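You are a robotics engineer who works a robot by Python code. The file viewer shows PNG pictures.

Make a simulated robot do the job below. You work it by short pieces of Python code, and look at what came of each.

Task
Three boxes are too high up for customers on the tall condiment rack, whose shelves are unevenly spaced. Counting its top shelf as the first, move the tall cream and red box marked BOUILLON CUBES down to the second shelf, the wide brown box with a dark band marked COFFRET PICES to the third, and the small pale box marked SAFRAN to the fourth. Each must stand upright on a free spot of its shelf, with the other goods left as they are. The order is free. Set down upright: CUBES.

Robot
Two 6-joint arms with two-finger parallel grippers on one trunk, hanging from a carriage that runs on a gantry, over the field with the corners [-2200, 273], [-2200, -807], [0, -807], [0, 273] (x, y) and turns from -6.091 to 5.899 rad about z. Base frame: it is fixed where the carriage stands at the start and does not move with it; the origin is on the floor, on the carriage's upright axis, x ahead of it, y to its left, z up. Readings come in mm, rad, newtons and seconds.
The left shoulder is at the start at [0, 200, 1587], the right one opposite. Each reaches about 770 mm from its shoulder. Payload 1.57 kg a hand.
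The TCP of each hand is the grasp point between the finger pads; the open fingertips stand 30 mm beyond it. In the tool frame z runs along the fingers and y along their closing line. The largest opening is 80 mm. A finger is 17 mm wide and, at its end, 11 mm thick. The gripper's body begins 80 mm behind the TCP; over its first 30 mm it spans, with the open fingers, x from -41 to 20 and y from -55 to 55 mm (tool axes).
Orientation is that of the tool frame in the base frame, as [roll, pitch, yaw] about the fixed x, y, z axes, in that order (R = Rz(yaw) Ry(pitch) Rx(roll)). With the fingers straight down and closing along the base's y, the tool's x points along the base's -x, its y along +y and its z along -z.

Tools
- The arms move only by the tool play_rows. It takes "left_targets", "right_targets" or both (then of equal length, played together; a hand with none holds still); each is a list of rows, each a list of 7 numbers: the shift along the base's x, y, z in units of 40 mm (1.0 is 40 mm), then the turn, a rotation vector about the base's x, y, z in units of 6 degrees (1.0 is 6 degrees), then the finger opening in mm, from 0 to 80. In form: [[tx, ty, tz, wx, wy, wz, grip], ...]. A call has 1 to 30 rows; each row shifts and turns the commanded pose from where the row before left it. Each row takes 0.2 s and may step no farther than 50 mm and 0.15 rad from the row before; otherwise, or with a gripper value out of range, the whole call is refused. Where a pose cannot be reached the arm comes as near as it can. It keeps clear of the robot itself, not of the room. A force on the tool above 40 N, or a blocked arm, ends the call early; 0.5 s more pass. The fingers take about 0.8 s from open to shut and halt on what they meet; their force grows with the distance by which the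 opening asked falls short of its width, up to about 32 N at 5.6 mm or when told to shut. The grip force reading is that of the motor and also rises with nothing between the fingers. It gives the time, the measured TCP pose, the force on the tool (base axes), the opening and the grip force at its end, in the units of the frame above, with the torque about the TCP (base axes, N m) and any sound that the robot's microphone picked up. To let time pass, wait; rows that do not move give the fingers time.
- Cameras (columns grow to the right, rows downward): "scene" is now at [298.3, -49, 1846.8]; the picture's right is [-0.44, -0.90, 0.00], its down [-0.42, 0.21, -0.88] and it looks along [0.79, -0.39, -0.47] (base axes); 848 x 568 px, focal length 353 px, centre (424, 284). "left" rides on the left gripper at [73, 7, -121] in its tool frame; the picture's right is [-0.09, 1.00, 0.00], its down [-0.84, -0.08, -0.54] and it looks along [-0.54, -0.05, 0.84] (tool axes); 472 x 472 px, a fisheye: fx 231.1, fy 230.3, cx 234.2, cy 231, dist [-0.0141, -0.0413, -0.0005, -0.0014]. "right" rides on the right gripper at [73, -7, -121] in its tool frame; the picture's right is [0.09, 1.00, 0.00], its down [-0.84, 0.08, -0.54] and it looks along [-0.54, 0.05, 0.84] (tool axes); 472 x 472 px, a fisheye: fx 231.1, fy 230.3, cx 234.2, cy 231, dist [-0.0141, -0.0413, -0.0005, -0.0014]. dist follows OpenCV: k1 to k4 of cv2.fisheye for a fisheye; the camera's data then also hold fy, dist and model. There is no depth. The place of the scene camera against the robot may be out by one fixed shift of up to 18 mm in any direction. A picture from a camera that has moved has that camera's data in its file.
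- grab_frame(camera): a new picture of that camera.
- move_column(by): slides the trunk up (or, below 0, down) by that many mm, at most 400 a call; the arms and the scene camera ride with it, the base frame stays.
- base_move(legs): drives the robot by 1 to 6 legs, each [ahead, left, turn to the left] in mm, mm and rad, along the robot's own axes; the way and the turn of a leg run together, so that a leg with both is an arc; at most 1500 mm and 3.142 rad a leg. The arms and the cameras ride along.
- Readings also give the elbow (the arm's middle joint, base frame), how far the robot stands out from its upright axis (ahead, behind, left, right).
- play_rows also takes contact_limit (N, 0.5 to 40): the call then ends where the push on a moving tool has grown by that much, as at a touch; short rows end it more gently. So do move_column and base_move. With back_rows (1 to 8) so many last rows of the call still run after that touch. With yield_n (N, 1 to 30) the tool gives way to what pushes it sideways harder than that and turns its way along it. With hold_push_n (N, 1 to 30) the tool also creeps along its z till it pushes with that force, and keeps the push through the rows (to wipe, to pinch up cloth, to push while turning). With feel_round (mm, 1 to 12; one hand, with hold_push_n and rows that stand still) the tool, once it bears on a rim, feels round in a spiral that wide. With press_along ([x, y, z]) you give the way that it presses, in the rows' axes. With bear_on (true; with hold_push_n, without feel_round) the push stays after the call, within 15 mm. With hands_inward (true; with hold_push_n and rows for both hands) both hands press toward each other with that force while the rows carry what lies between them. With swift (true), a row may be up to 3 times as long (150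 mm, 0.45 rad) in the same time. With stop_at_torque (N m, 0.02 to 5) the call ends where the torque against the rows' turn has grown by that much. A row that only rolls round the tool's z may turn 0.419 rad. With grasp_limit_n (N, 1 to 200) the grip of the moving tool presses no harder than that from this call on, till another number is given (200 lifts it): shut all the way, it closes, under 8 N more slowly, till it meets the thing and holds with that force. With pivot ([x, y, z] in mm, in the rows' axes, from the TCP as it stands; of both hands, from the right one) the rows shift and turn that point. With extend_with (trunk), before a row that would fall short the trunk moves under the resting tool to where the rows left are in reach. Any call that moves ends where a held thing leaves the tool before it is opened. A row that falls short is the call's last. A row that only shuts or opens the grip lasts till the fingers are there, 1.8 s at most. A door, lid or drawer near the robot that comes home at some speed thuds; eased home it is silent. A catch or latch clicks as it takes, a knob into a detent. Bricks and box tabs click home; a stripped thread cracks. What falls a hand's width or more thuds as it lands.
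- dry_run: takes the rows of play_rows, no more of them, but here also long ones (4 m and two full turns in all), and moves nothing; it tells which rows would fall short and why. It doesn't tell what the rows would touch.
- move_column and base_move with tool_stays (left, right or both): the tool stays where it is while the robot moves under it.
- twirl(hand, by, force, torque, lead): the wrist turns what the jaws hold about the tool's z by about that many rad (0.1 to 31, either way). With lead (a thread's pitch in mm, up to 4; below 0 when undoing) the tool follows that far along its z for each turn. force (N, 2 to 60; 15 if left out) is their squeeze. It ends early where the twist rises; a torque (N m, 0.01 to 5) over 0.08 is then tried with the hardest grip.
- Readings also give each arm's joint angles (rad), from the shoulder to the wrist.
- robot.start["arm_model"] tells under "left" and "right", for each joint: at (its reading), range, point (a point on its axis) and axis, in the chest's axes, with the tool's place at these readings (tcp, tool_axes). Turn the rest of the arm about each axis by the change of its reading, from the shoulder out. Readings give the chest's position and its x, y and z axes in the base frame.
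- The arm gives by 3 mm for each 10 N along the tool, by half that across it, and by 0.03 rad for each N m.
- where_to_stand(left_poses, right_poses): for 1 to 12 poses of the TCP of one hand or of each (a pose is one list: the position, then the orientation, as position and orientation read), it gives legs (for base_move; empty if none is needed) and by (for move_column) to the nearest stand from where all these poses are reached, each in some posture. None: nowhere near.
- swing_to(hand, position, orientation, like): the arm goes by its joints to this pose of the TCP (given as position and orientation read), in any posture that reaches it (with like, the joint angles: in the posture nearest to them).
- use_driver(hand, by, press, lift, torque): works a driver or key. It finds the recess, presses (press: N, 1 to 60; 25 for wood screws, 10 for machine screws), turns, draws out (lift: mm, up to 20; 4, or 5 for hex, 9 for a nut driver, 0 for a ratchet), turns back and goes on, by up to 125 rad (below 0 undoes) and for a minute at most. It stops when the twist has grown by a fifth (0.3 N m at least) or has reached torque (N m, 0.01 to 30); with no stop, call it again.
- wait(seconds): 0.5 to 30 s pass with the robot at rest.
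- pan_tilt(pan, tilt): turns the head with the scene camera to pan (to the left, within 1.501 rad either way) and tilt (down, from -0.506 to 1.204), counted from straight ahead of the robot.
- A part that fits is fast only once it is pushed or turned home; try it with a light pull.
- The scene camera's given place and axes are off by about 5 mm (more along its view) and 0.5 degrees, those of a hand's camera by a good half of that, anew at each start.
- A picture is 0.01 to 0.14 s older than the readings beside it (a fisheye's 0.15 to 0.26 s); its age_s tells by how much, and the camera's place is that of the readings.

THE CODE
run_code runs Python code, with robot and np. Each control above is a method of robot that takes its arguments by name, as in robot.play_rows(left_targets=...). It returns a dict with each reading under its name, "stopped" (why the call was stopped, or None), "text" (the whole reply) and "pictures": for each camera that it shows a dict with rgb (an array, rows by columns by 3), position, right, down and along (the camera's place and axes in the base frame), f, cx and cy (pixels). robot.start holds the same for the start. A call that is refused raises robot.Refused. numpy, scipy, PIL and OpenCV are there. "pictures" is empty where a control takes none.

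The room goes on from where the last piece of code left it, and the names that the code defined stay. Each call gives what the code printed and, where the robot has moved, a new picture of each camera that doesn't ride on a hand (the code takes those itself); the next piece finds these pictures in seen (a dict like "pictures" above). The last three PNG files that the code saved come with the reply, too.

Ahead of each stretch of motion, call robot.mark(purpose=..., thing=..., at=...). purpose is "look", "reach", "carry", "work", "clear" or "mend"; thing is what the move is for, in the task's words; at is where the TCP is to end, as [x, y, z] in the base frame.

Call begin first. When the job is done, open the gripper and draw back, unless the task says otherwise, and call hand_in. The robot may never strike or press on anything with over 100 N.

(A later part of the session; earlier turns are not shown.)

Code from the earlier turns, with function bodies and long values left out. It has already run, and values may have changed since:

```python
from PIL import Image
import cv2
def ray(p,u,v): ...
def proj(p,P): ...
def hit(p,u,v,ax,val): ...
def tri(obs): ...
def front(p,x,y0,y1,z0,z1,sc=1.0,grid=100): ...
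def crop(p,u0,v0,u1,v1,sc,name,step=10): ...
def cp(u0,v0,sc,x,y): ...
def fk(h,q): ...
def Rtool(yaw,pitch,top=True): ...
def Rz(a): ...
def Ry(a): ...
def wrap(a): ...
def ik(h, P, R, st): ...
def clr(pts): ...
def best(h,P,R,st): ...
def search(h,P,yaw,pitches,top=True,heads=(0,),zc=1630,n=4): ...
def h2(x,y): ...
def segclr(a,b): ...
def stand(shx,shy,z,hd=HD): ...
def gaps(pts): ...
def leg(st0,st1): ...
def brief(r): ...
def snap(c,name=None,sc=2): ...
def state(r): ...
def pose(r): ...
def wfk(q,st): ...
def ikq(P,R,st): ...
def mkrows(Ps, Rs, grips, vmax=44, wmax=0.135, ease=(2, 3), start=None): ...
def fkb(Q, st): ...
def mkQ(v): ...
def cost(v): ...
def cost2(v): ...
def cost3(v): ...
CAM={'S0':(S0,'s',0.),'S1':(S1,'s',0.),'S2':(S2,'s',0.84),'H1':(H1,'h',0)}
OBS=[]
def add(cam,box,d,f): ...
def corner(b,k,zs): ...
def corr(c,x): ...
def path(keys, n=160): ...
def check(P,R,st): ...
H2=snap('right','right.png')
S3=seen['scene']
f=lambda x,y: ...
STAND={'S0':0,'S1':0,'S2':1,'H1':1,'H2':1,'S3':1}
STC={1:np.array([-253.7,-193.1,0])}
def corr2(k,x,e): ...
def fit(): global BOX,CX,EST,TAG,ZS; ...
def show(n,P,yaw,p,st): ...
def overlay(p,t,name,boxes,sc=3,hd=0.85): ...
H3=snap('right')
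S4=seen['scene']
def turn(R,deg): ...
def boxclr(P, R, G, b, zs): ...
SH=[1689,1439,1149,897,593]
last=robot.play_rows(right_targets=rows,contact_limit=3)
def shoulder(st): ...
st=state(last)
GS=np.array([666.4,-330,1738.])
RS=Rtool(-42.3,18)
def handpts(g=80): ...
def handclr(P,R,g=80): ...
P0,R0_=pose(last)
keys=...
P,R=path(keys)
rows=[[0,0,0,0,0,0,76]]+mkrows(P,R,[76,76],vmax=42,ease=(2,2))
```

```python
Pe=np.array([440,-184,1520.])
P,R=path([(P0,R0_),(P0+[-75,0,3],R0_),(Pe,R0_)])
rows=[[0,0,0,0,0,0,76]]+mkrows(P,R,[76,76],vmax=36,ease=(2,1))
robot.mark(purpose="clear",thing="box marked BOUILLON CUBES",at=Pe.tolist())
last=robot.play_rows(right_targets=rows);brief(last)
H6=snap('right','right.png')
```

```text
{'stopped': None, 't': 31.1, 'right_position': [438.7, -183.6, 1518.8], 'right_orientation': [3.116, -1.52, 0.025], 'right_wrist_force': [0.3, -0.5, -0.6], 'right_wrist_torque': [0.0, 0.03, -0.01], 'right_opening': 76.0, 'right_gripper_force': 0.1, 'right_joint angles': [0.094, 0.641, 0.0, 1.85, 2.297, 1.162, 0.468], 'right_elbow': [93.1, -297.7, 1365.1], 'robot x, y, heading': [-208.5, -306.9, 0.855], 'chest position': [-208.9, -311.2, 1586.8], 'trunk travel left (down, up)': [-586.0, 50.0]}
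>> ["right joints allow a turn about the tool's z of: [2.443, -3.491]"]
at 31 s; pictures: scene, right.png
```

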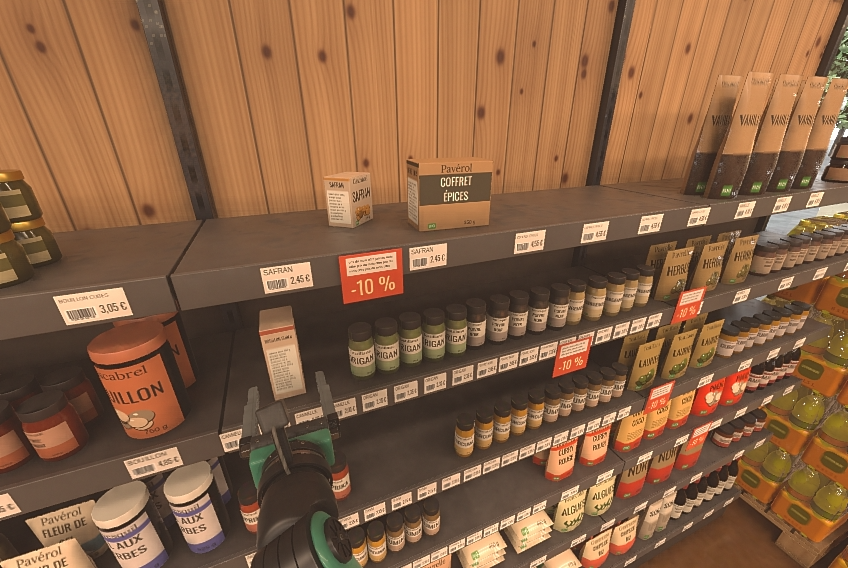

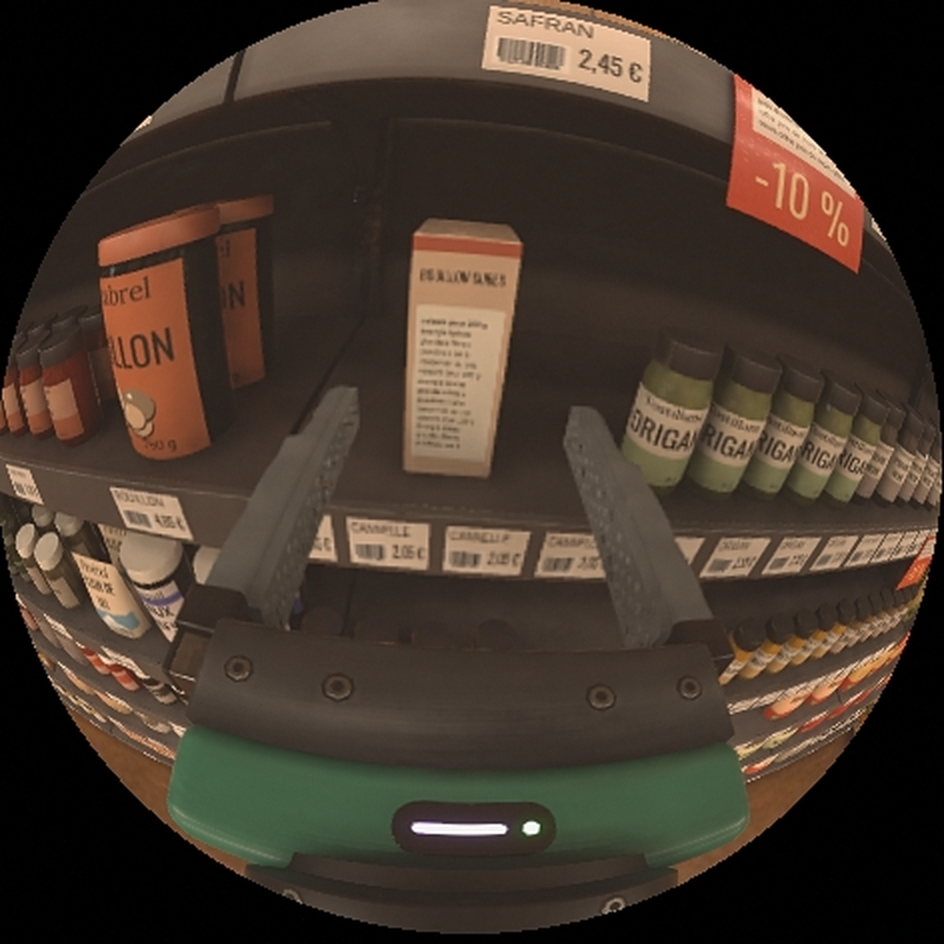

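```python
st=state(last)
keys=[pose(last),([412,-280,1650],Rtool(-18,10)),([420,-360,1735],Rtool(-33,17)),([441,-398,1768],Rtool(-42.3,20))]
P,R=path(keys);check(P,R,st);print(handclr(P,R).min())
rows=mkrows(P,R,[76,76],vmax=42,ease=(1,2))
robot.mark(purpose="reach",thing="box marked SAFRAN",at=GS.tolist())
last=robot.play_rows(right_targets=rows);brief(last)
H7=snap('right')
if last['stopped'] is None:
    last=robot.base_move(legs=[leg(state(last),stand(45,-280,1587,st[2]))]);brief(last)
H8=snap('right');H8=snap('right')
overlay(H8,'h','a.png',[(BOX[k],ZS) for k in 'SC'])
print(shoulder(state(last)))
```

```text
min margin 0.17, D 356..469, gaps [302. 244. 205. 135.] q end [0.35 1.59 0.   1.31 1.98 1.83 0.24]
33.80068638369801
{'stopped': None, 't': 33.7, 'right_position': [440.6, -397.6, 1769.8], 'right_orientation': [-3.138, -1.219, -0.743], 'right_wrist_force': [-0.4, 0.6, 0.1], 'right_wrist_torque': [-0.01, -0.01, 0.0], 'right_opening': 76.0, 'right_gripper_force': 0.1, 'right_joint angles': [0.353, 1.592, 0.0, 1.311, 1.976, 1.834, 0.237], 'right_elbow': [206.4, -299.7, 1628.0], 'robot x, y, heading': [-208.5, -306.9, 0.855], 'chest position': [-208.9, -311.2, 1586.8], 'trunk travel left (down, up)': [-586.0, 50.0]}
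>> ["right joints allow a turn about the tool's z of: [2.618, -3.142]"]
{'stopped': None, 't': 35.5, 'right_position': [546.3, -232.4, 1769.2], 'right_orientation': [-3.139, -1.219, -0.743], 'right_wrist_force': [0.0, -0.2, -0.2], 'right_wrist_torque': [0.03, 0.0, 0.02], 'right_opening': 76.0, 'right_gripper_force': 0.1, 'right_joint angles': [0.353, 1.59, 0.0, 1.311, 1.977, 1.834, 0.237], 'right_elbow': [311.8, -132.9, 1628.4], 'robot x, y, heading': [-102.0, -144.1, 0.847], 'chest position': [-101.2, -145.4, 1586.7], 'trunk travel left (down, up)': [-586.0, 50.0]}
[  48.63 -277.28 1586.7 ]
at 35 s; pictures: scene, a.png
```

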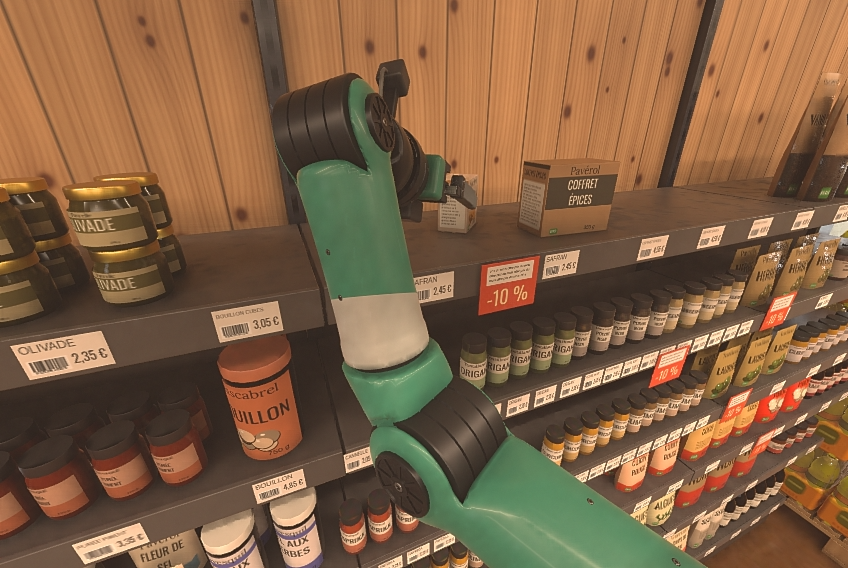

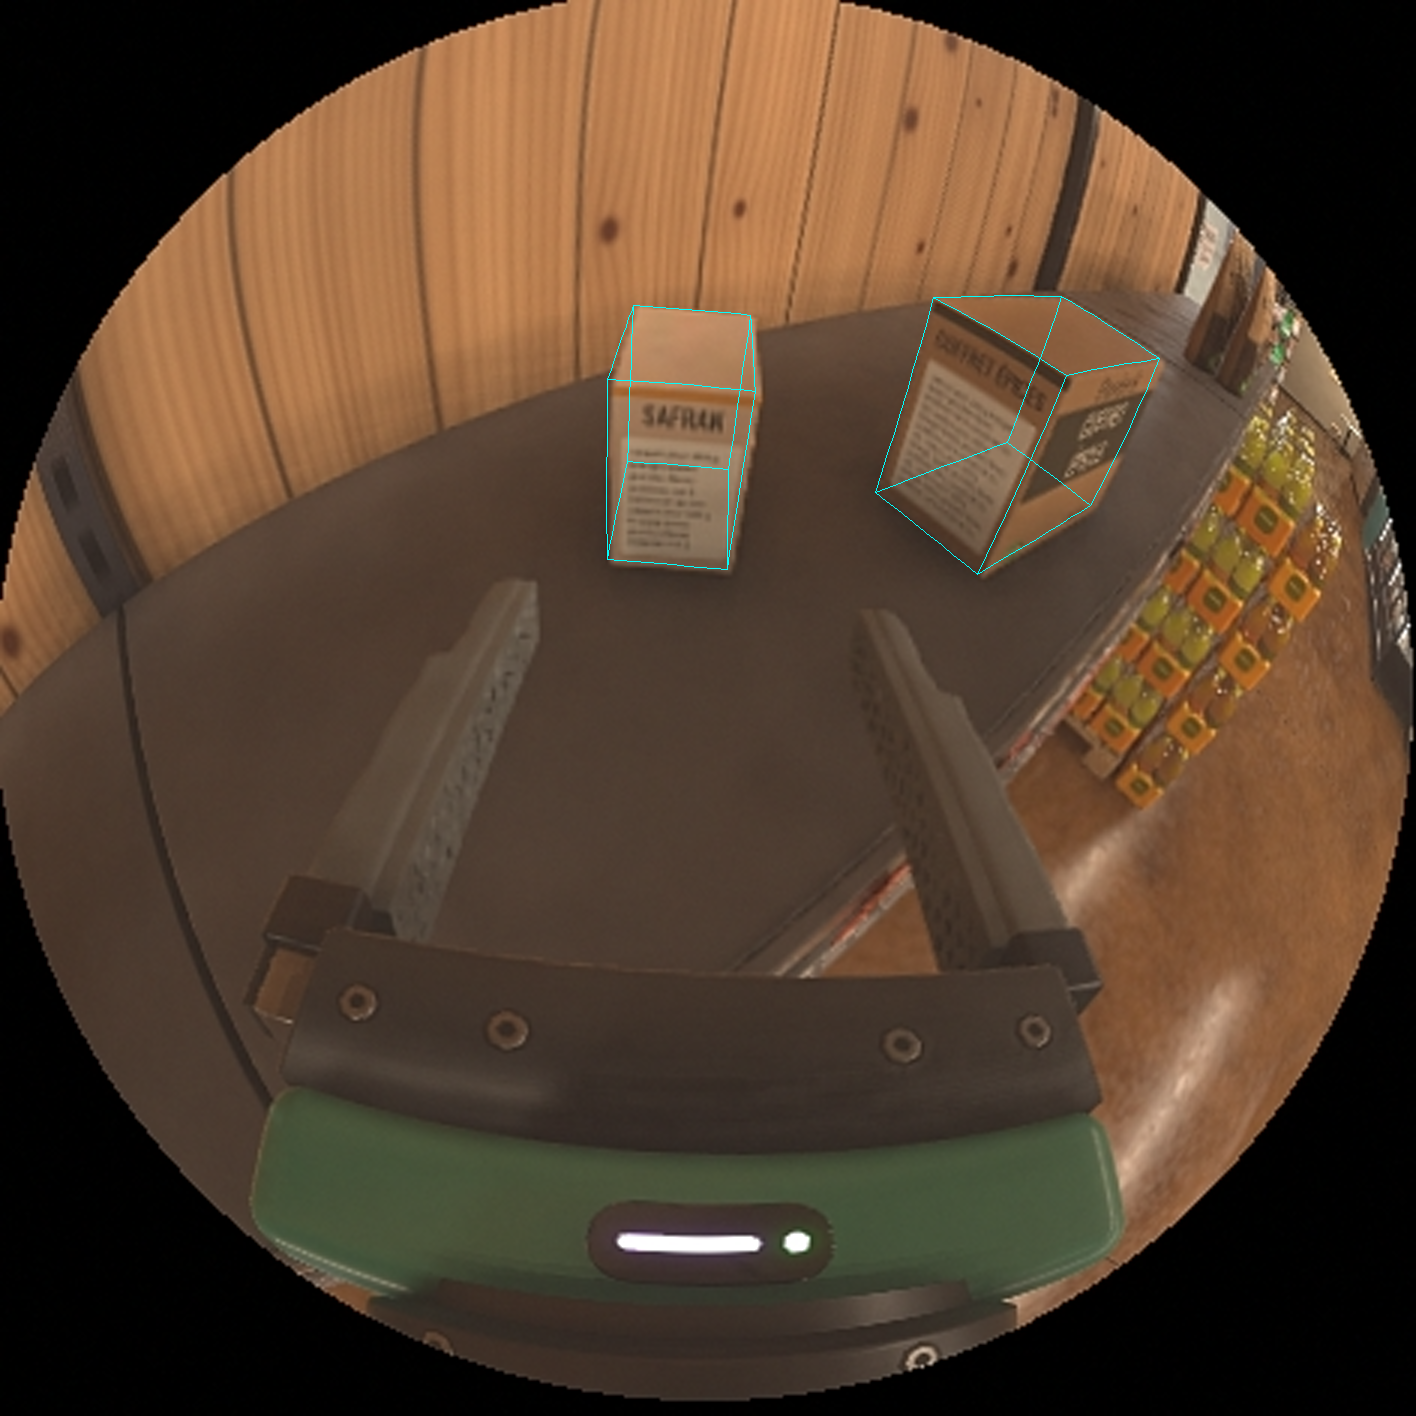

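```python
GS=np.array([664,-330.5,1739.]);RS=Rtool(-42.3,20)
P,R=path([pose(last),(GS-75*RS[:,2]+[0,0,-5],RS),(GS,RS)]);check(P,R,state(last));print(handclr(P,R).min())
rows=mkrows(P,R,[76,76],vmax=30,ease=(1,3));print(len(rows))
robot.mark(purpose="reach",thing="box marked SAFRAN",at=GS.tolist())
last=robot.play_rows(right_targets=rows);brief(last)
H9=snap('right');H9=snap('right','right.png')
```

```text
min margin 0.17, D 468..521, gaps [170. 109.  32.  46.] q end [0.66 1.67 0.   0.82 2.29 1.5  0.51]
31.2821621131568
8
{'stopped': None, 't': 37.6, 'right_position': [664.5, -332.8, 1740.1], 'right_orientation': [-3.138, -1.219, -0.745], 'right_wrist_force': [0.0, -0.1, 0.1], 'right_wrist_torque': [0.01, 0.02, -0.04], 'right_opening': 76.0, 'right_gripper_force': 0.1, 'right_joint angles': [0.665, 1.676, 0.0, 0.805, 2.29, 1.494, 0.517], 'right_elbow': [340.3, -221.3, 1653.2], 'robot x, y, heading': [-101.7, -143.7, 0.847], 'chest position': [-100.9, -145.0, 1586.7], 'trunk travel left (down, up)': [-586.0, 50.0]}
>> ["right joints allow a turn about the tool's z of: [2.443, -3.491]"]
at 38 s; pictures: scene, right.png
```

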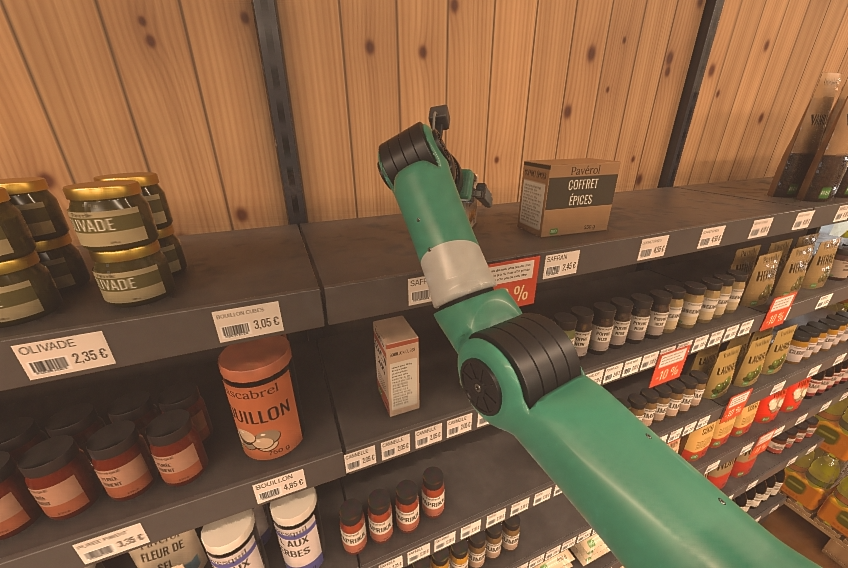

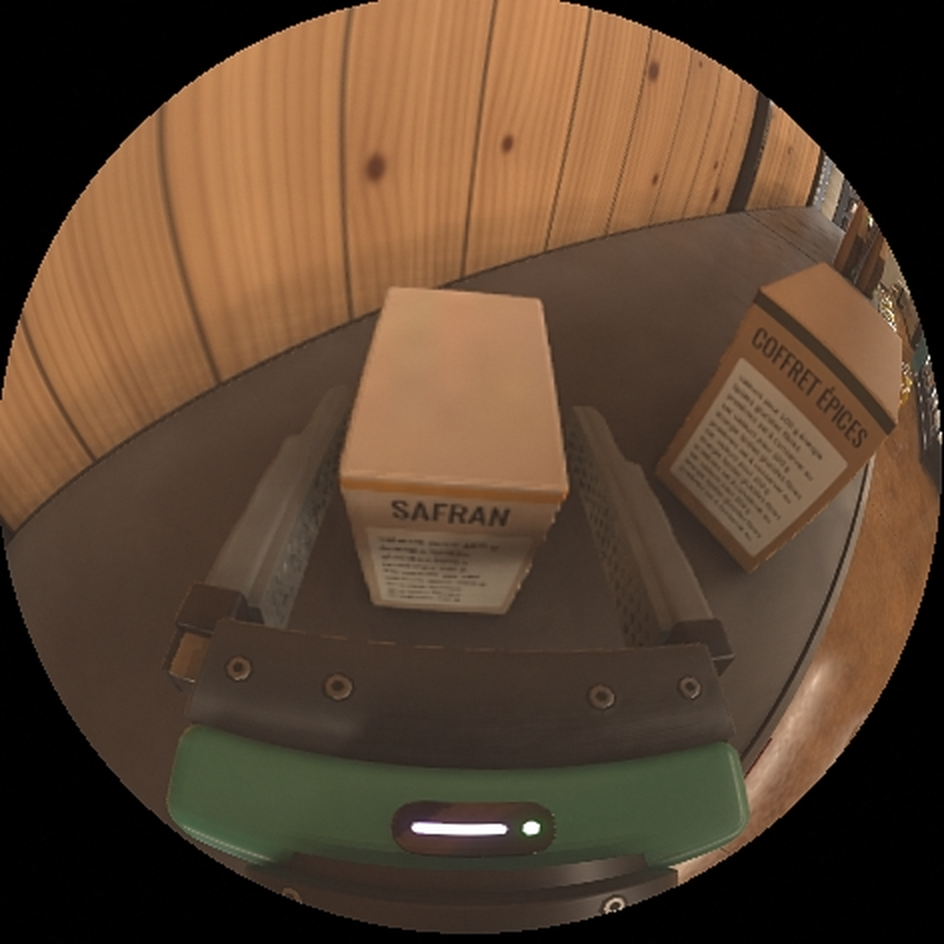

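```python
last=robot.play_rows(right_targets=[[0,0,0,0,0,0,0]],grasp_limit_n=20);brief(last)
GSa=pose(last);st=state(last)
for sx,sy in [(-70,-790),(-70,-760),(-60,-830)]:
    s2=stand(sx,sy,1232,st[2]);print(sx,sy,np.round(s2,2))
    show(' place',[566,-615,948],0,20,s2);show(' pre',[430,-630,975],0,20,s2)
    show(' top',np.array([545,-215,1765])+[sx-49,sy+277,-355],-32,20,s2)
```

```text
{'stopped': None, 't': 39.1, 'right_position': [664.6, -332.8, 1740.2], 'right_orientation': [-3.139, -1.219, -0.743], 'right_wrist_force': [0.6, 0.7, -0.2], 'right_wrist_torque': [0.02, 0.0, 0.0], 'right_opening': 49.3, 'right_gripper_force': 18.3, 'right_joint angles': [0.665, 1.676, 0.0, 0.805, 2.29, 1.494, 0.517], 'right_elbow': [340.3, -221.3, 1653.2], 'robot x, y, heading': [-101.7, -143.7, 0.847], 'chest position': [-100.9, -145.0, 1586.7], 'trunk travel left (down, up)': [-586.0, 50.0]}
>> ["right joints allow a turn about the tool's z of: [2.443, -3.491]"]
-70 -790 [-219.97 -658.29    0.85 1232.  ]
 place ([0.46, 0.71, 0.0, 1.02, 2.49, 0.63, 0.69], 'margin 0.37 D 504', [380.0, 324.0, 127.0, 53.0])
 pre ([0.34, 0.28, 0.0, 1.88, 2.59, 1.05, 0.48], 'margin 0.27 D 376', [472.0, 422.0, 247.0, 152.0])
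 top ([0.35, 1.54, 0.0, 1.5, 2.11, 1.87, 0.09], 'margin 0.14 D 442', [318.0, 272.0, 218.0, 118.0])
-70 -760 [-219.97 -628.29    0.85 1232.  ]
 place ([0.52, 0.66, 0.0, 1.11, 2.6, 0.63, 0.57], 'margin 0.26 D 494', [386.0, 331.0, 127.0, 53.0])
 pre ([0.43, 0.24, 0.0, 1.94, 2.68, 1.04, 0.4], 'margin 0.19 D 364', [478.0, 427.0, 247.0, 152.0])
 top ([0.35, 1.54, 0.0, 1.5, 2.11, 1.87, 0.09], 'margin 0.14 D 442', [318.0, 272.0, 218.0, 118.0])
-60 -830 [-209.97 -698.29    0.85 1232.  ]
 place ([0.37, 0.74, 0.0, 0.94, 2.36, 0.66, 0.84], 'margin 0.50 D 511', [369.0, 313.0, 127.0, 53.0])
 pre ([0.23, 0.32, 0.0, 1.82, 2.48, 1.09, 0.59], 'margin 0.39 D 387', [459.0, 411.0, 247.0, 152.0])
 top ([0.35, 1.54, 0.0, 1.5, 2.11, 1.87, 0.09], 'margin 0.14 D 442', [308.0, 263.0, 208.0, 108.0])
at 39 s; pictures: scene
```

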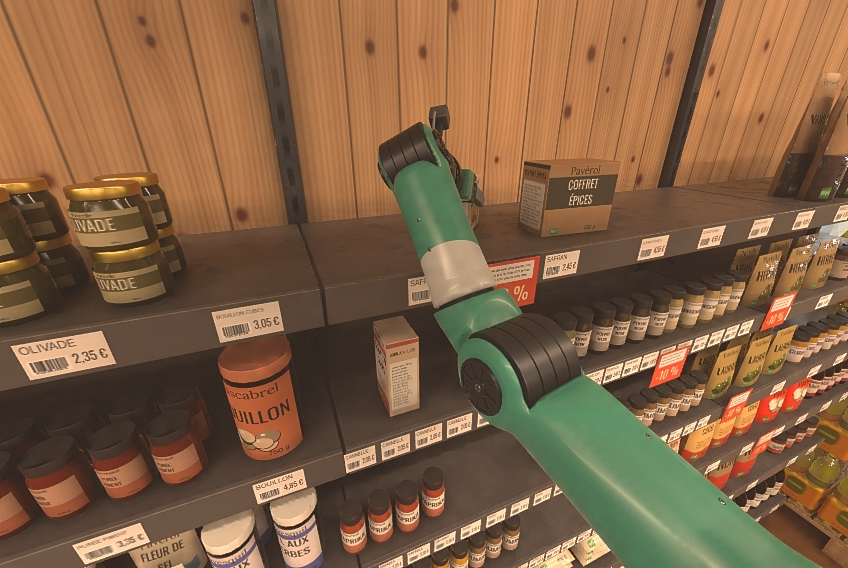

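```python
P0,R0_=GSa
keys=[(P0,R0_),(P0+[-14,12,18],R0_),([600,-270,1764],turn(R0_,3)),([545,-215,1765],turn(R0_,10))]
P,R=path(keys);check(P,R,st)
rows=mkrows(P,R,[0,0],vmax=34,ease=(3,2))
robot.mark(purpose="carry",thing="box marked SAFRAN",at=[566,-615,948])
last=robot.play_rows(right_targets=rows);brief(last)
if last['stopped'] is None and last['right_opening']>45:
    st=state(last);s2=stand(-80,-775,1232,st[2]);s1=(st[0]-105,st[1]-115,st[2],st[3])
    last=robot.base_move(legs=[leg(st,s1),leg(s1,s2)]);brief(last)
H10=snap('right','right.png');print(shoulder(state(last)))
```

```text
min margin 0.14, D 444..522, gaps [169. 108.  32.  47.] q end [0.35 1.55 0.   1.49 2.1  1.87 0.1 ]
{'stopped': None, 't': 41.3, 'right_position': [545.6, -214.3, 1763.5], 'right_orientation': [-3.131, -1.22, -0.572], 'right_wrist_force': [0.2, 0.6, -1.2], 'right_wrist_torque': [0.0, 0.01, 0.01], 'right_opening': 49.3, 'right_gripper_force': 18.8, 'right_joint angles': [0.347, 1.543, 0.0, 1.482, 2.112, 1.862, 0.11], 'right_elbow': [314.0, -131.1, 1610.6], 'robot x, y, heading': [-101.7, -143.7, 0.847], 'chest position': [-100.9, -145.0, 1586.7], 'trunk travel left (down, up)': [-586.0, 50.0]}
>> ["right joints allow a turn about the tool's z of: [2.793, -2.967]"]
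{'stopped': None, 't': 44.8, 'right_position': [419.4, -707.5, 1764.4], 'right_orientation': [-3.13, -1.22, -0.571], 'right_wrist_force': [0.6, 0.5, -0.6], 'right_wrist_torque': [-0.01, -0.01, 0.03], 'right_opening': 49.3, 'right_gripper_force': 18.5, 'right_joint angles': [0.347, 1.543, 0.0, 1.482, 2.112, 1.862, 0.112], 'right_elbow': [189.4, -623.6, 1613.2], 'robot x, y, heading': [-226.0, -643.1, 0.854], 'chest position': [-229.3, -641.4, 1587.6], 'trunk travel left (down, up)': [-586.0, 50.0]}
[ -79.1  -772.85 1587.6 ]
at 45 s; pictures: scene, right.png
```

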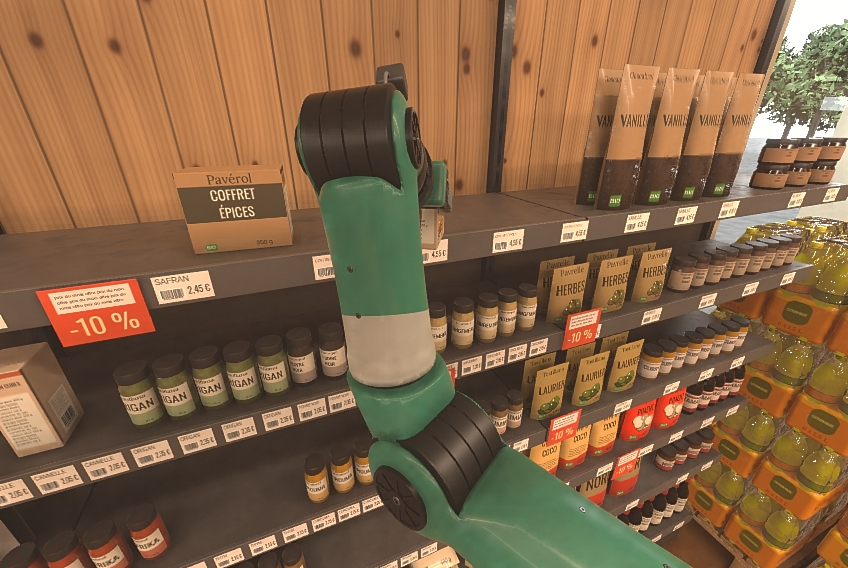

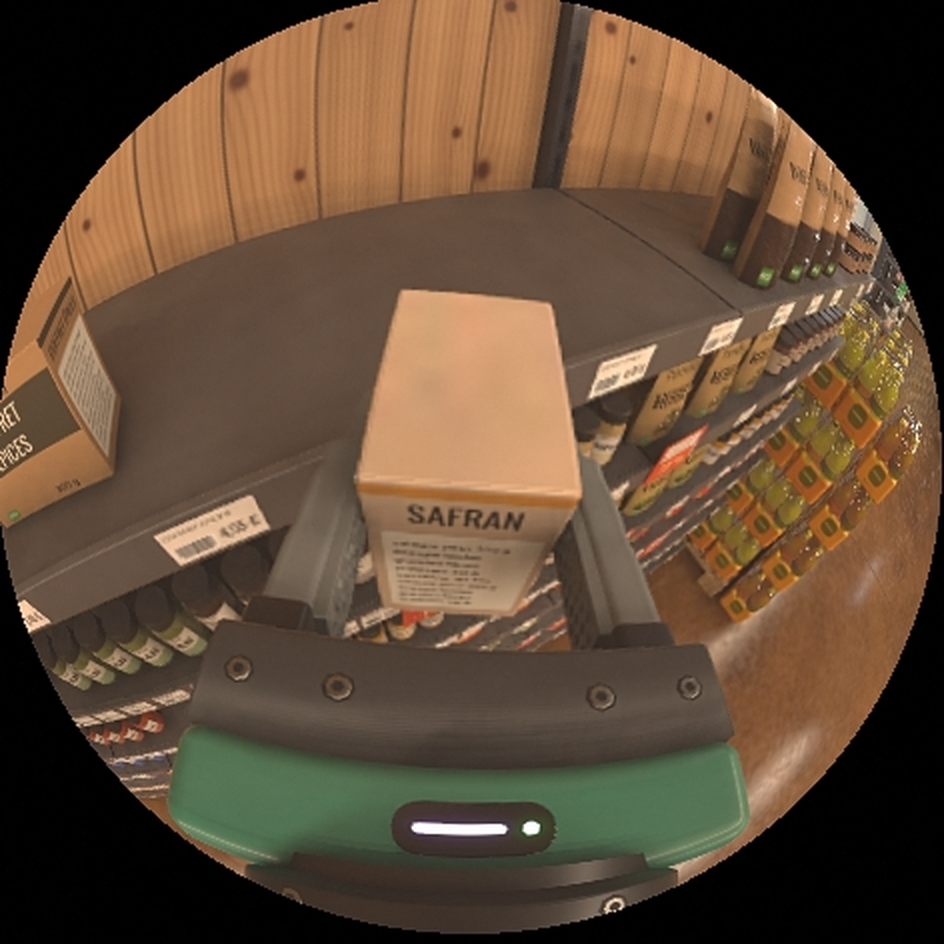

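```python
S5=seen['scene'];H10=snap('right')
last=robot.move_column(by=-355);brief(last)
if last['stopped'] is None:
    st=state(last);Rp=turn(GSa[1],42.5)
    keys=[pose(last),([412,-660,1200],turn(GSa[1],28)),([414,-625,1030],Rp),([436,-618,978],Rp)]
    P,R=path(keys);check(P,R,st);print(boxclr(P,R,GSa,BOX['S'],1689).min(),handclr(P,R,50).min())
    rows=mkrows(P,R,[0,0],vmax=42,ease=(2,3));d=robot.dry_run(right_targets=rows)['text'];print(len(rows),d)
    if d.startswith('every'):
        last=robot.play_rows(right_targets=rows);brief(last)
H11=snap('right');H11=snap('right','right.png')
```

```text
{'stopped': None, 't': 49.5, 'right_position': [421.1, -707.7, 1408.9], 'right_orientation': [-3.13, -1.22, -0.571], 'right_wrist_force': [-0.5, -0.2, -1.5], 'right_wrist_torque': [0.02, 0.0, 0.0], 'right_opening': 49.3, 'right_gripper_force': 18.0, 'right_joint angles': [0.349, 1.545, 0.0, 1.48, 2.112, 1.862, 0.11], 'right_elbow': [188.2, -627.7, 1256.2], 'robot x, y, heading': [-226.1, -643.5, 0.854], 'chest position': [-228.1, -640.5, 1231.7], 'trunk travel left (down, up)': [-231.0, 405.0]}
min margin 0.12, D 320..445, gaps [324. 268. 223. 123.] q end [0.38 0.31 0.   1.84 2.63 1.04 0.45]
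28.9437379622384 30.21925268496574
14 every row is in reach
{'stopped': None, 't': 52.8, 'right_position': [434.2, -619.2, 978.7], 'right_orientation': [3.135, -1.223, 0.004], 'right_wrist_force': [-0.3, 0.8, -1.2], 'right_wrist_torque': [0.02, 0.01, -0.04], 'right_opening': 49.3, 'right_gripper_force': 18.1, 'right_joint angles': [0.379, 0.309, 0.0, 1.848, 2.618, 1.042, 0.457], 'right_elbow': [31.7, -717.5, 952.8], 'robot x, y, heading': [-226.1, -643.5, 0.854], 'chest position': [-228.1, -640.5, 1231.8], 'trunk travel left (down, up)': [-231.0, 405.0]}
>> ["right joints allow a turn about the tool's z of: [2.443, -3.316]"]
at 53 s; pictures: scene, right.png
```

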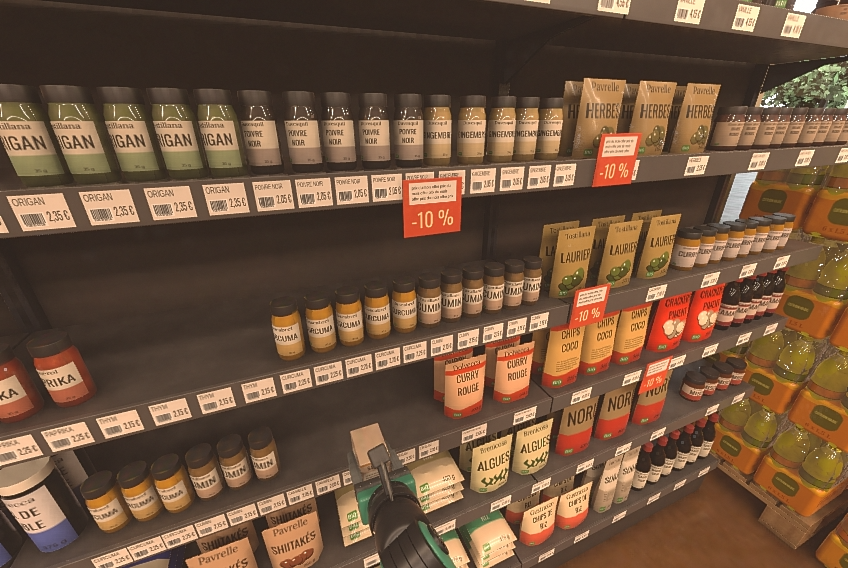

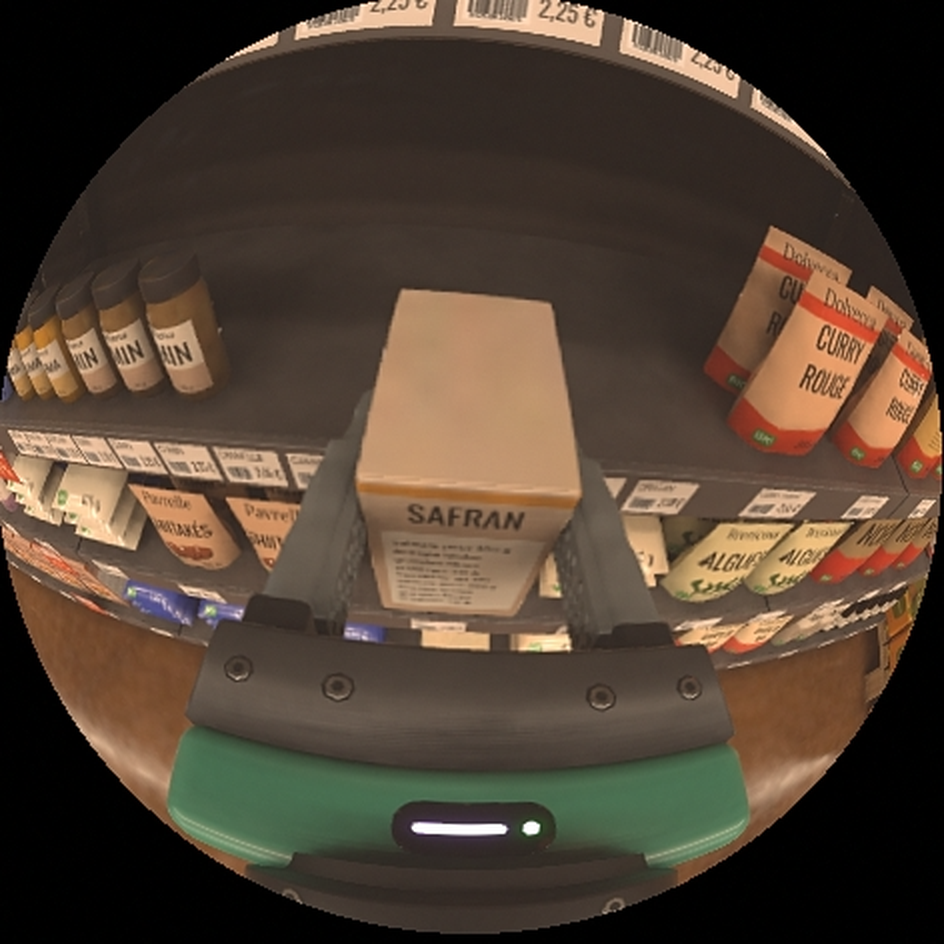

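```python
S6=seen['scene']
c=corr((H11,'h',0),CX)
print([hit(c,*h2(u,v),0,499).round() for u,v in [(250,441),(680,475),(450,37)]])
P0,Rp=pose(last);Rp=turn(GSa[1],42.5)
keys=[pose(last),([500,-618,972],Rp),([548,-618,966],Rp),([564,-618,957],Rp)]
P,R=path(keys);check(P,R,state(last));print(boxclr(P,R,GSa,BOX['S'],1689)[::16].round(),handclr(P,R,50).min())
rows=mkrows(P,R,[0,0],vmax=30,ease=(1,3))
robot.mark(purpose="carry",thing="box marked SAFRAN",at=[564,-618,947])
last=robot.play_rows(right_targets=rows);brief(last)
if last['stopped'] is None:
    last=robot.play_rows(right_targets=[[0,0,-d/40,0,0,0,0] for d in [3,2.5,2,1.5,1.5,1.5,1.5,1.5,1.5,1.5,1.5]],contact_limit=3);brief(last)
H12=snap('right','right.png')
```

```text
[array([ 499., -499.,  888.]), array([ 499., -756.,  891.]), array([ 499., -602., 1096.])]
min margin 0.21, D 381..498, gaps [386. 330. 124.  63.] q end [0.51 0.7  0.   1.07 2.59 0.64 0.58]
[39. 31. 28. 27. 25. 24. 22. 21. 19. 16.] 14.086736749043475
{'stopped': None, 't': 54.7, 'right_position': [565.9, -618.0, 955.5], 'right_orientation': [-3.127, -1.214, -0.01], 'right_wrist_force': [0.7, -0.2, -0.8], 'right_wrist_torque': [0.01, 0.01, 0.01], 'right_opening': 49.3, 'right_gripper_force': 17.7, 'right_joint angles': [0.511, 0.7, 0.0, 1.066, 2.597, 0.644, 0.578], 'right_elbow': [130.7, -699.2, 1023.1], 'robot x, y, heading': [-226.1, -643.5, 0.854], 'chest position': [-228.2, -640.5, 1231.8], 'trunk travel left (down, up)': [-231.0, 405.0]}
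>> ["right joints allow a turn about the tool's z of: [2.443, -3.491]"]
{'stopped': "stopped in row 9 (right hand): the force on the tool changed by as much as was asked; the commanded pose now lies on the row's line, as far along as the tool got", 't': 57.0, 'right_position': [563.9, -616.6, 944.0], 'right_orientation': [-3.136, -1.22, -0.002], 'right_wrist_force': [0.7, -0.8, 0.1], 'right_wrist_torque': [-0.02, 0.05, -0.02], 'right_opening': 49.3, 'right_gripper_force': 18.3, 'right_joint angles': [0.506, 0.698, 0.0, 1.014, 2.545, 0.599, 0.635], 'right_elbow': [129.0, -698.6, 1021.0], 'robot x, y, heading': [-226.1, -643.5, 0.854], 'chest position': [-227.9, -640.6, 1231.8], 'trunk travel left (down, up)': [-231.0, 405.0]}
>> ["right joints allow a turn about the tool's z of: [2.269, -3.491]", "stopped in row 9 (right hand): the force on the tool changed by as much as was asked; the commanded pose now lies on the row's line, as far along as the tool got"]
at 57 s; pictures: scene, right.png
```

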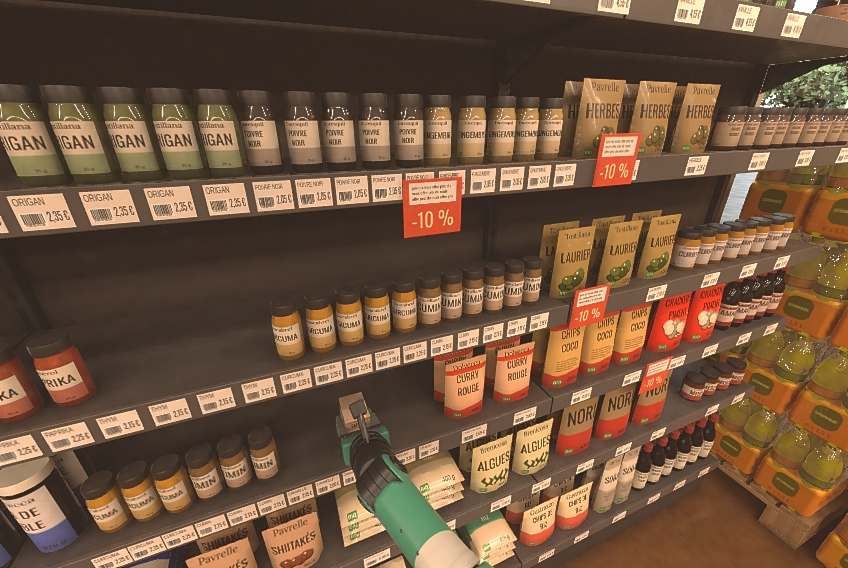

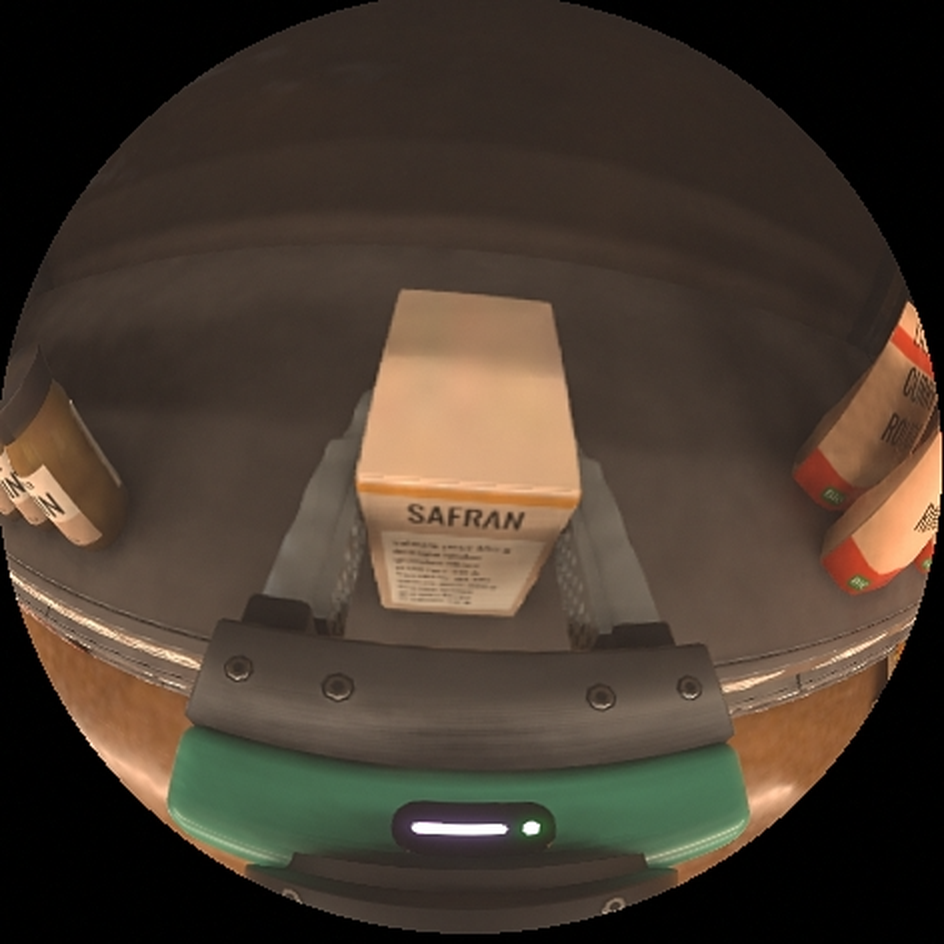

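```python
SH=[1689,1439,1147,893,593]
def housing(hc,dims=(16,14,-28,2)):
    A=np.stack([hc['right'],hc['down'],hc['along']],1)
    return np.array([hc['position']+A@[x,y,z] for x in(-dims[0],dims[0]) for y in(-dims[1],dims[1]) for z in dims[2:]])
ims=[]
for S,Hc in[(S4,H3),(S5,H10),(S3,H2)]:
    c=corr((S,'s',.85),CX);uv=proj(c,housing(corr((Hc,'h',0),CX)));u0,v0=(uv.mean(0)-[50,45]).astype(int)
    im=np.ascontiguousarray(cv2.resize(S['rgb'][v0:v0+110,u0:u0+100],None,fx=5,fy=5,interpolation=cv2.INTER_CUBIC))
    for i in range(8):
        for j in(1,2,4):
            if not i&j: cv2.line(im,tuple(((uv[i]-[u0,v0]+.5)*5).astype(int).tolist()),tuple(((uv[i|j]-[u0,v0]+.5)*5).astype(int).tolist()),(0,255,255),1)
    ims.append(im)
Image.fromarray(np.hstack(ims)).save('a.png')
crop(H9,315,120,472,300,6,'b.png',10)
crop(H8,280,85,400,205,8,'c.png',10)
```

```text
at 57 s; pictures: a.png, b.png, c.png
```

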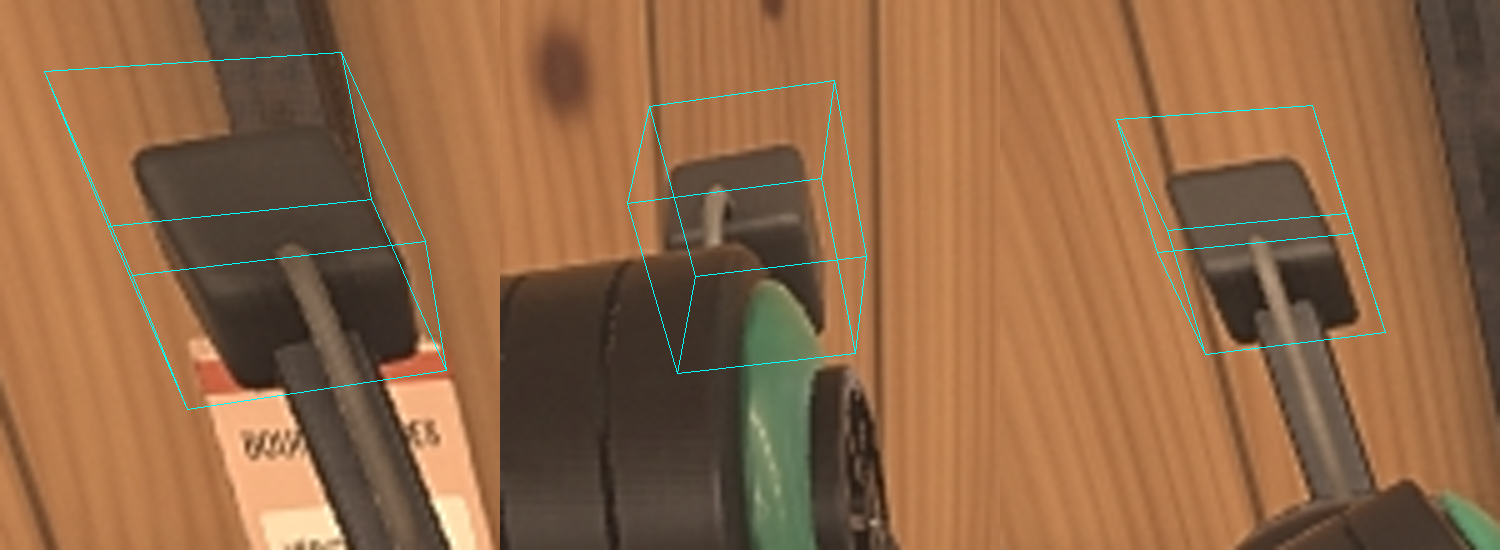

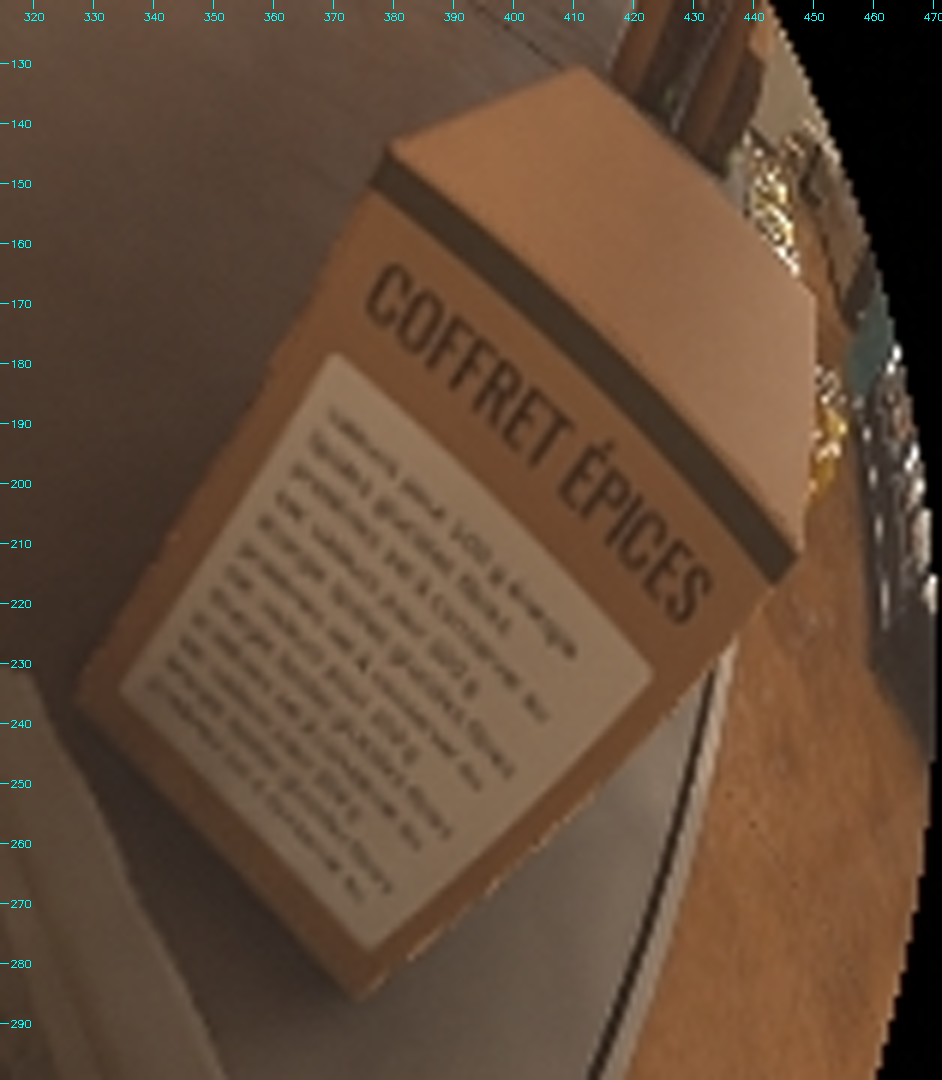

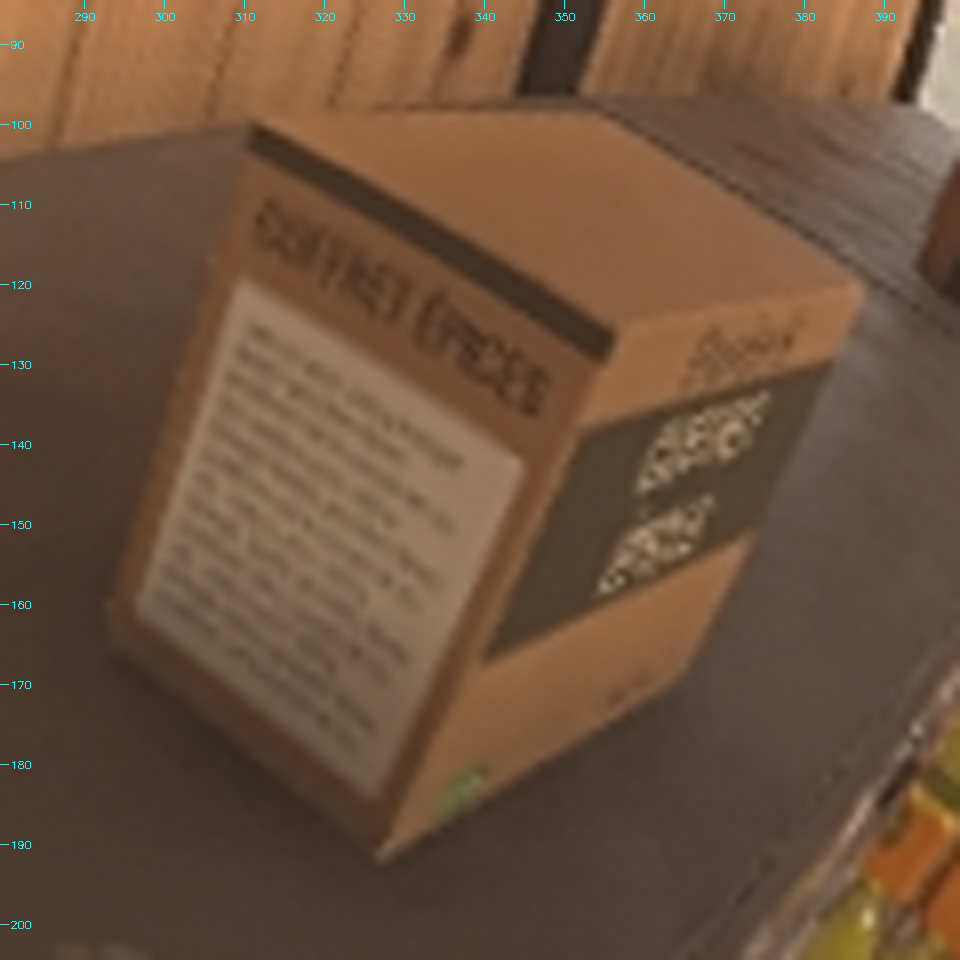

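```python
CAM['H8']=(H8,'h',0);CAM['H9']=(H9,'h',0);STAND['H8']=STAND['H9']=2;STC[2]=np.array([-101,-145,0])
add('H9','C',dict(bl=(70,702),br=(361,1003),tl=(390,141),tr=(801,555),tlb=(582,65),trb=(816,300)),lambda x,y:cp(315,120,6,x,y))
add('H8','C',dict(bl=(105,645),br=(381,866),brb=(683,678),tl=(252,119),tr=(620,326),tlb=(596,108),trb=(867,284)),lambda x,y:cp(280,85,8,x,y))
add('H9','S',dict(bl=(372,604),br=(508,615),tl=(340,477),tr=(569,488),tlb=(390,287),trb=(543,298)),h2)
OBS[:]=[o for o in OBS if not(o[0]=='H1')]
OBS[:]=[o for o in OBS if o[1]!='T' or sum(1 for p in OBS if p[1:3]==o[1:3])>1]
fit()
```

```text
rms 0.503612485449102 worst [(('S0', 'C', 'bl'), array([-2.2, -0.9])), (('S2', 'S', 'brb'), array([-0.1, -2.1])), (('S0', 'T', 'stag_br'), array([-1.6,  0.1])), (('H9', 'S', 'tr'), array([0.1, 2.2]))]
cam [ 0.07 -7.75 -2.65  0.62  1.55 -2.65  0.98  0.4  -1.41 -0.24 -0.07  0.16  2.31 -0.84  0.49 -0.39  0.08 -0.03] stand [-2.32 -0.84  0.13  0.97  1.12 -0.06] 
ZS 1684.6592221791648 2.7801880279861684
B [501.51 -39.38   5.51  49.23  70.59 135.07] +- [2.78 2.33 0.92 0.39 0.83 0.92]
S [ 641.83 -309.18  -42.36   49.73   75.34   84.13] +- [2.46 2.55 0.31 0.41 0.96 0.61]
C [ 593.05 -427.32  -94.12   69.47  131.52  109.59] +- [2.5  2.74 0.27 0.49 1.05 0.67]
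N [ 530.92 -121.27   13.2    49.15   70.59  134.78] +- [2.57 2.18 0.4  0.41 0.81 0.93]
{'btag_br': [502.4, -29.5, 1639.8], 'btag_tl': [500.8, 32.3, 1677.7], 'btag_tr': [499.2, -30.3, 1678.0], 'red_bl': [496.5, -279.5, 1607.8], 'red_br': [489.4, -369.9, 1610.8], 'red_tl': [496.4, -279.1, 1681.7], 'red_tr': [494.9, -371.6, 1682.2], 'stag_bl': [498.3, -177.5, 1642.9], 'stag_br': [500.2, -240.5, 1641.3], 'stag_tl': [499.2, -177.4, 1678.7], 'stag_tr': [499.2, -240.5, 1677.7]}
at 57 s; pictures: none, as the robot has not moved
```

```python
bC=BOX['C'];uC=np.array([np.cos(np.radians(bC[2])),np.sin(np.radians(bC[2])),0])
def gC(a,h): return np.array([bC[0],bC[1],1689+h])+a*uC
def camtop(P,R):
    A=R@np.array([[.09,1,0],[-.84,.08,-.54],[-.54,.05,.84]]).T;c=P+R@[73,-7,-121]
    return np.array([c+A@[x,y,z] for x in(-13,13) for y in(-13,13) for z in(-22,2)])
def lipclr(X): return min(np.hypot(np.maximum(498-X[:,0],0),np.maximum(np.maximum(X[:,2]-z,z-46-X[:,2]),0)).min() for z in SH)
for p in (26,30,33):
  for a,h in [(36,70),(38,80),(42,86)]:
    G=gC(a,h);RG=Rtool(bC[2],p);w=G-225*RG[:,2];out=[]
    for sy in range(-200,1,20):
        dz=w[2]-1635;sx=w[0]-np.sqrt(534**2-dz**2-(w[1]-sy)**2)
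        hd=max(np.radians(49),np.arcsin(min(1,(sx+8)/199.6)));s2=stand(sx,sy,1635,hd)
        b=ikq(G,RG,s2)
        for up in (20,35,50):
            b2=ikq(G-(a+55)*uC+[0,0,up],RG,s2)
            if b and b2 and min(b[1],b2[1])>0.07 and b2[3]<536:
                out.append((round(min(gaps(b[2]).min(),gaps(b2[2]).min())),round(sx),sy,round(np.degrees(hd)),up,round(min(b[1],b2[1]),2),round(b2[3]),gaps(b[2]).round().tolist(),gaps(b2[2]).round().tolist()))
    Pp=np.array([518+a,-390,1147+h]);print(p,a,h,'cam clr',round(lipclr(camtop(Pp+[0,0,10],Rtool(0,p)))),max(out) if out else None)
```

```text
26 36 70 cam clr 29 (12, 141, -120, 49, 20, np.float64(0.13), 532, [83.0, 34.0, 12.0, 76.0], [75.0, 30.0, 22.0, 96.0])
26 38 80 cam clr 21 (19, 140, -140, 49, 20, np.float64(0.11), 536, [82.0, 36.0, 19.0, 86.0], [77.0, 41.0, 35.0, 106.0])
26 42 86 cam clr 15 (23, 150, -120, 52, 20, np.float64(0.12), 531, [76.0, 34.0, 23.0, 92.0], [67.0, 28.0, 33.0, 112.0])
30 36 70 cam clr 19 (21, 165, -80, 60, 35, np.float64(0.12), 532, [69.0, 28.0, 21.0, 83.0], [59.0, 29.0, 43.0, 118.0])
30 38 80 cam clr 10 (28, 171, -80, 64, 35, np.float64(0.11), 532, [65.0, 29.0, 28.0, 93.0], [54.0, 31.0, 51.0, 128.0])
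30 42 86 cam clr 4 (32, 167, -100, 61, 35, np.float64(0.09), 535, [66.0, 32.0, 32.0, 99.0], [59.0, 42.0, 59.0, 134.0])
33 36 70 cam clr 13 (28, 172, -80, 65, 35, np.float64(0.07), 531, [64.0, 28.0, 28.0, 88.0], [53.0, 30.0, 50.0, 123.0])
33 38 80 cam clr 3 None
33 42 86 cam clr 0 None
at 57 s; pictures: none, as the robot has not moved
```

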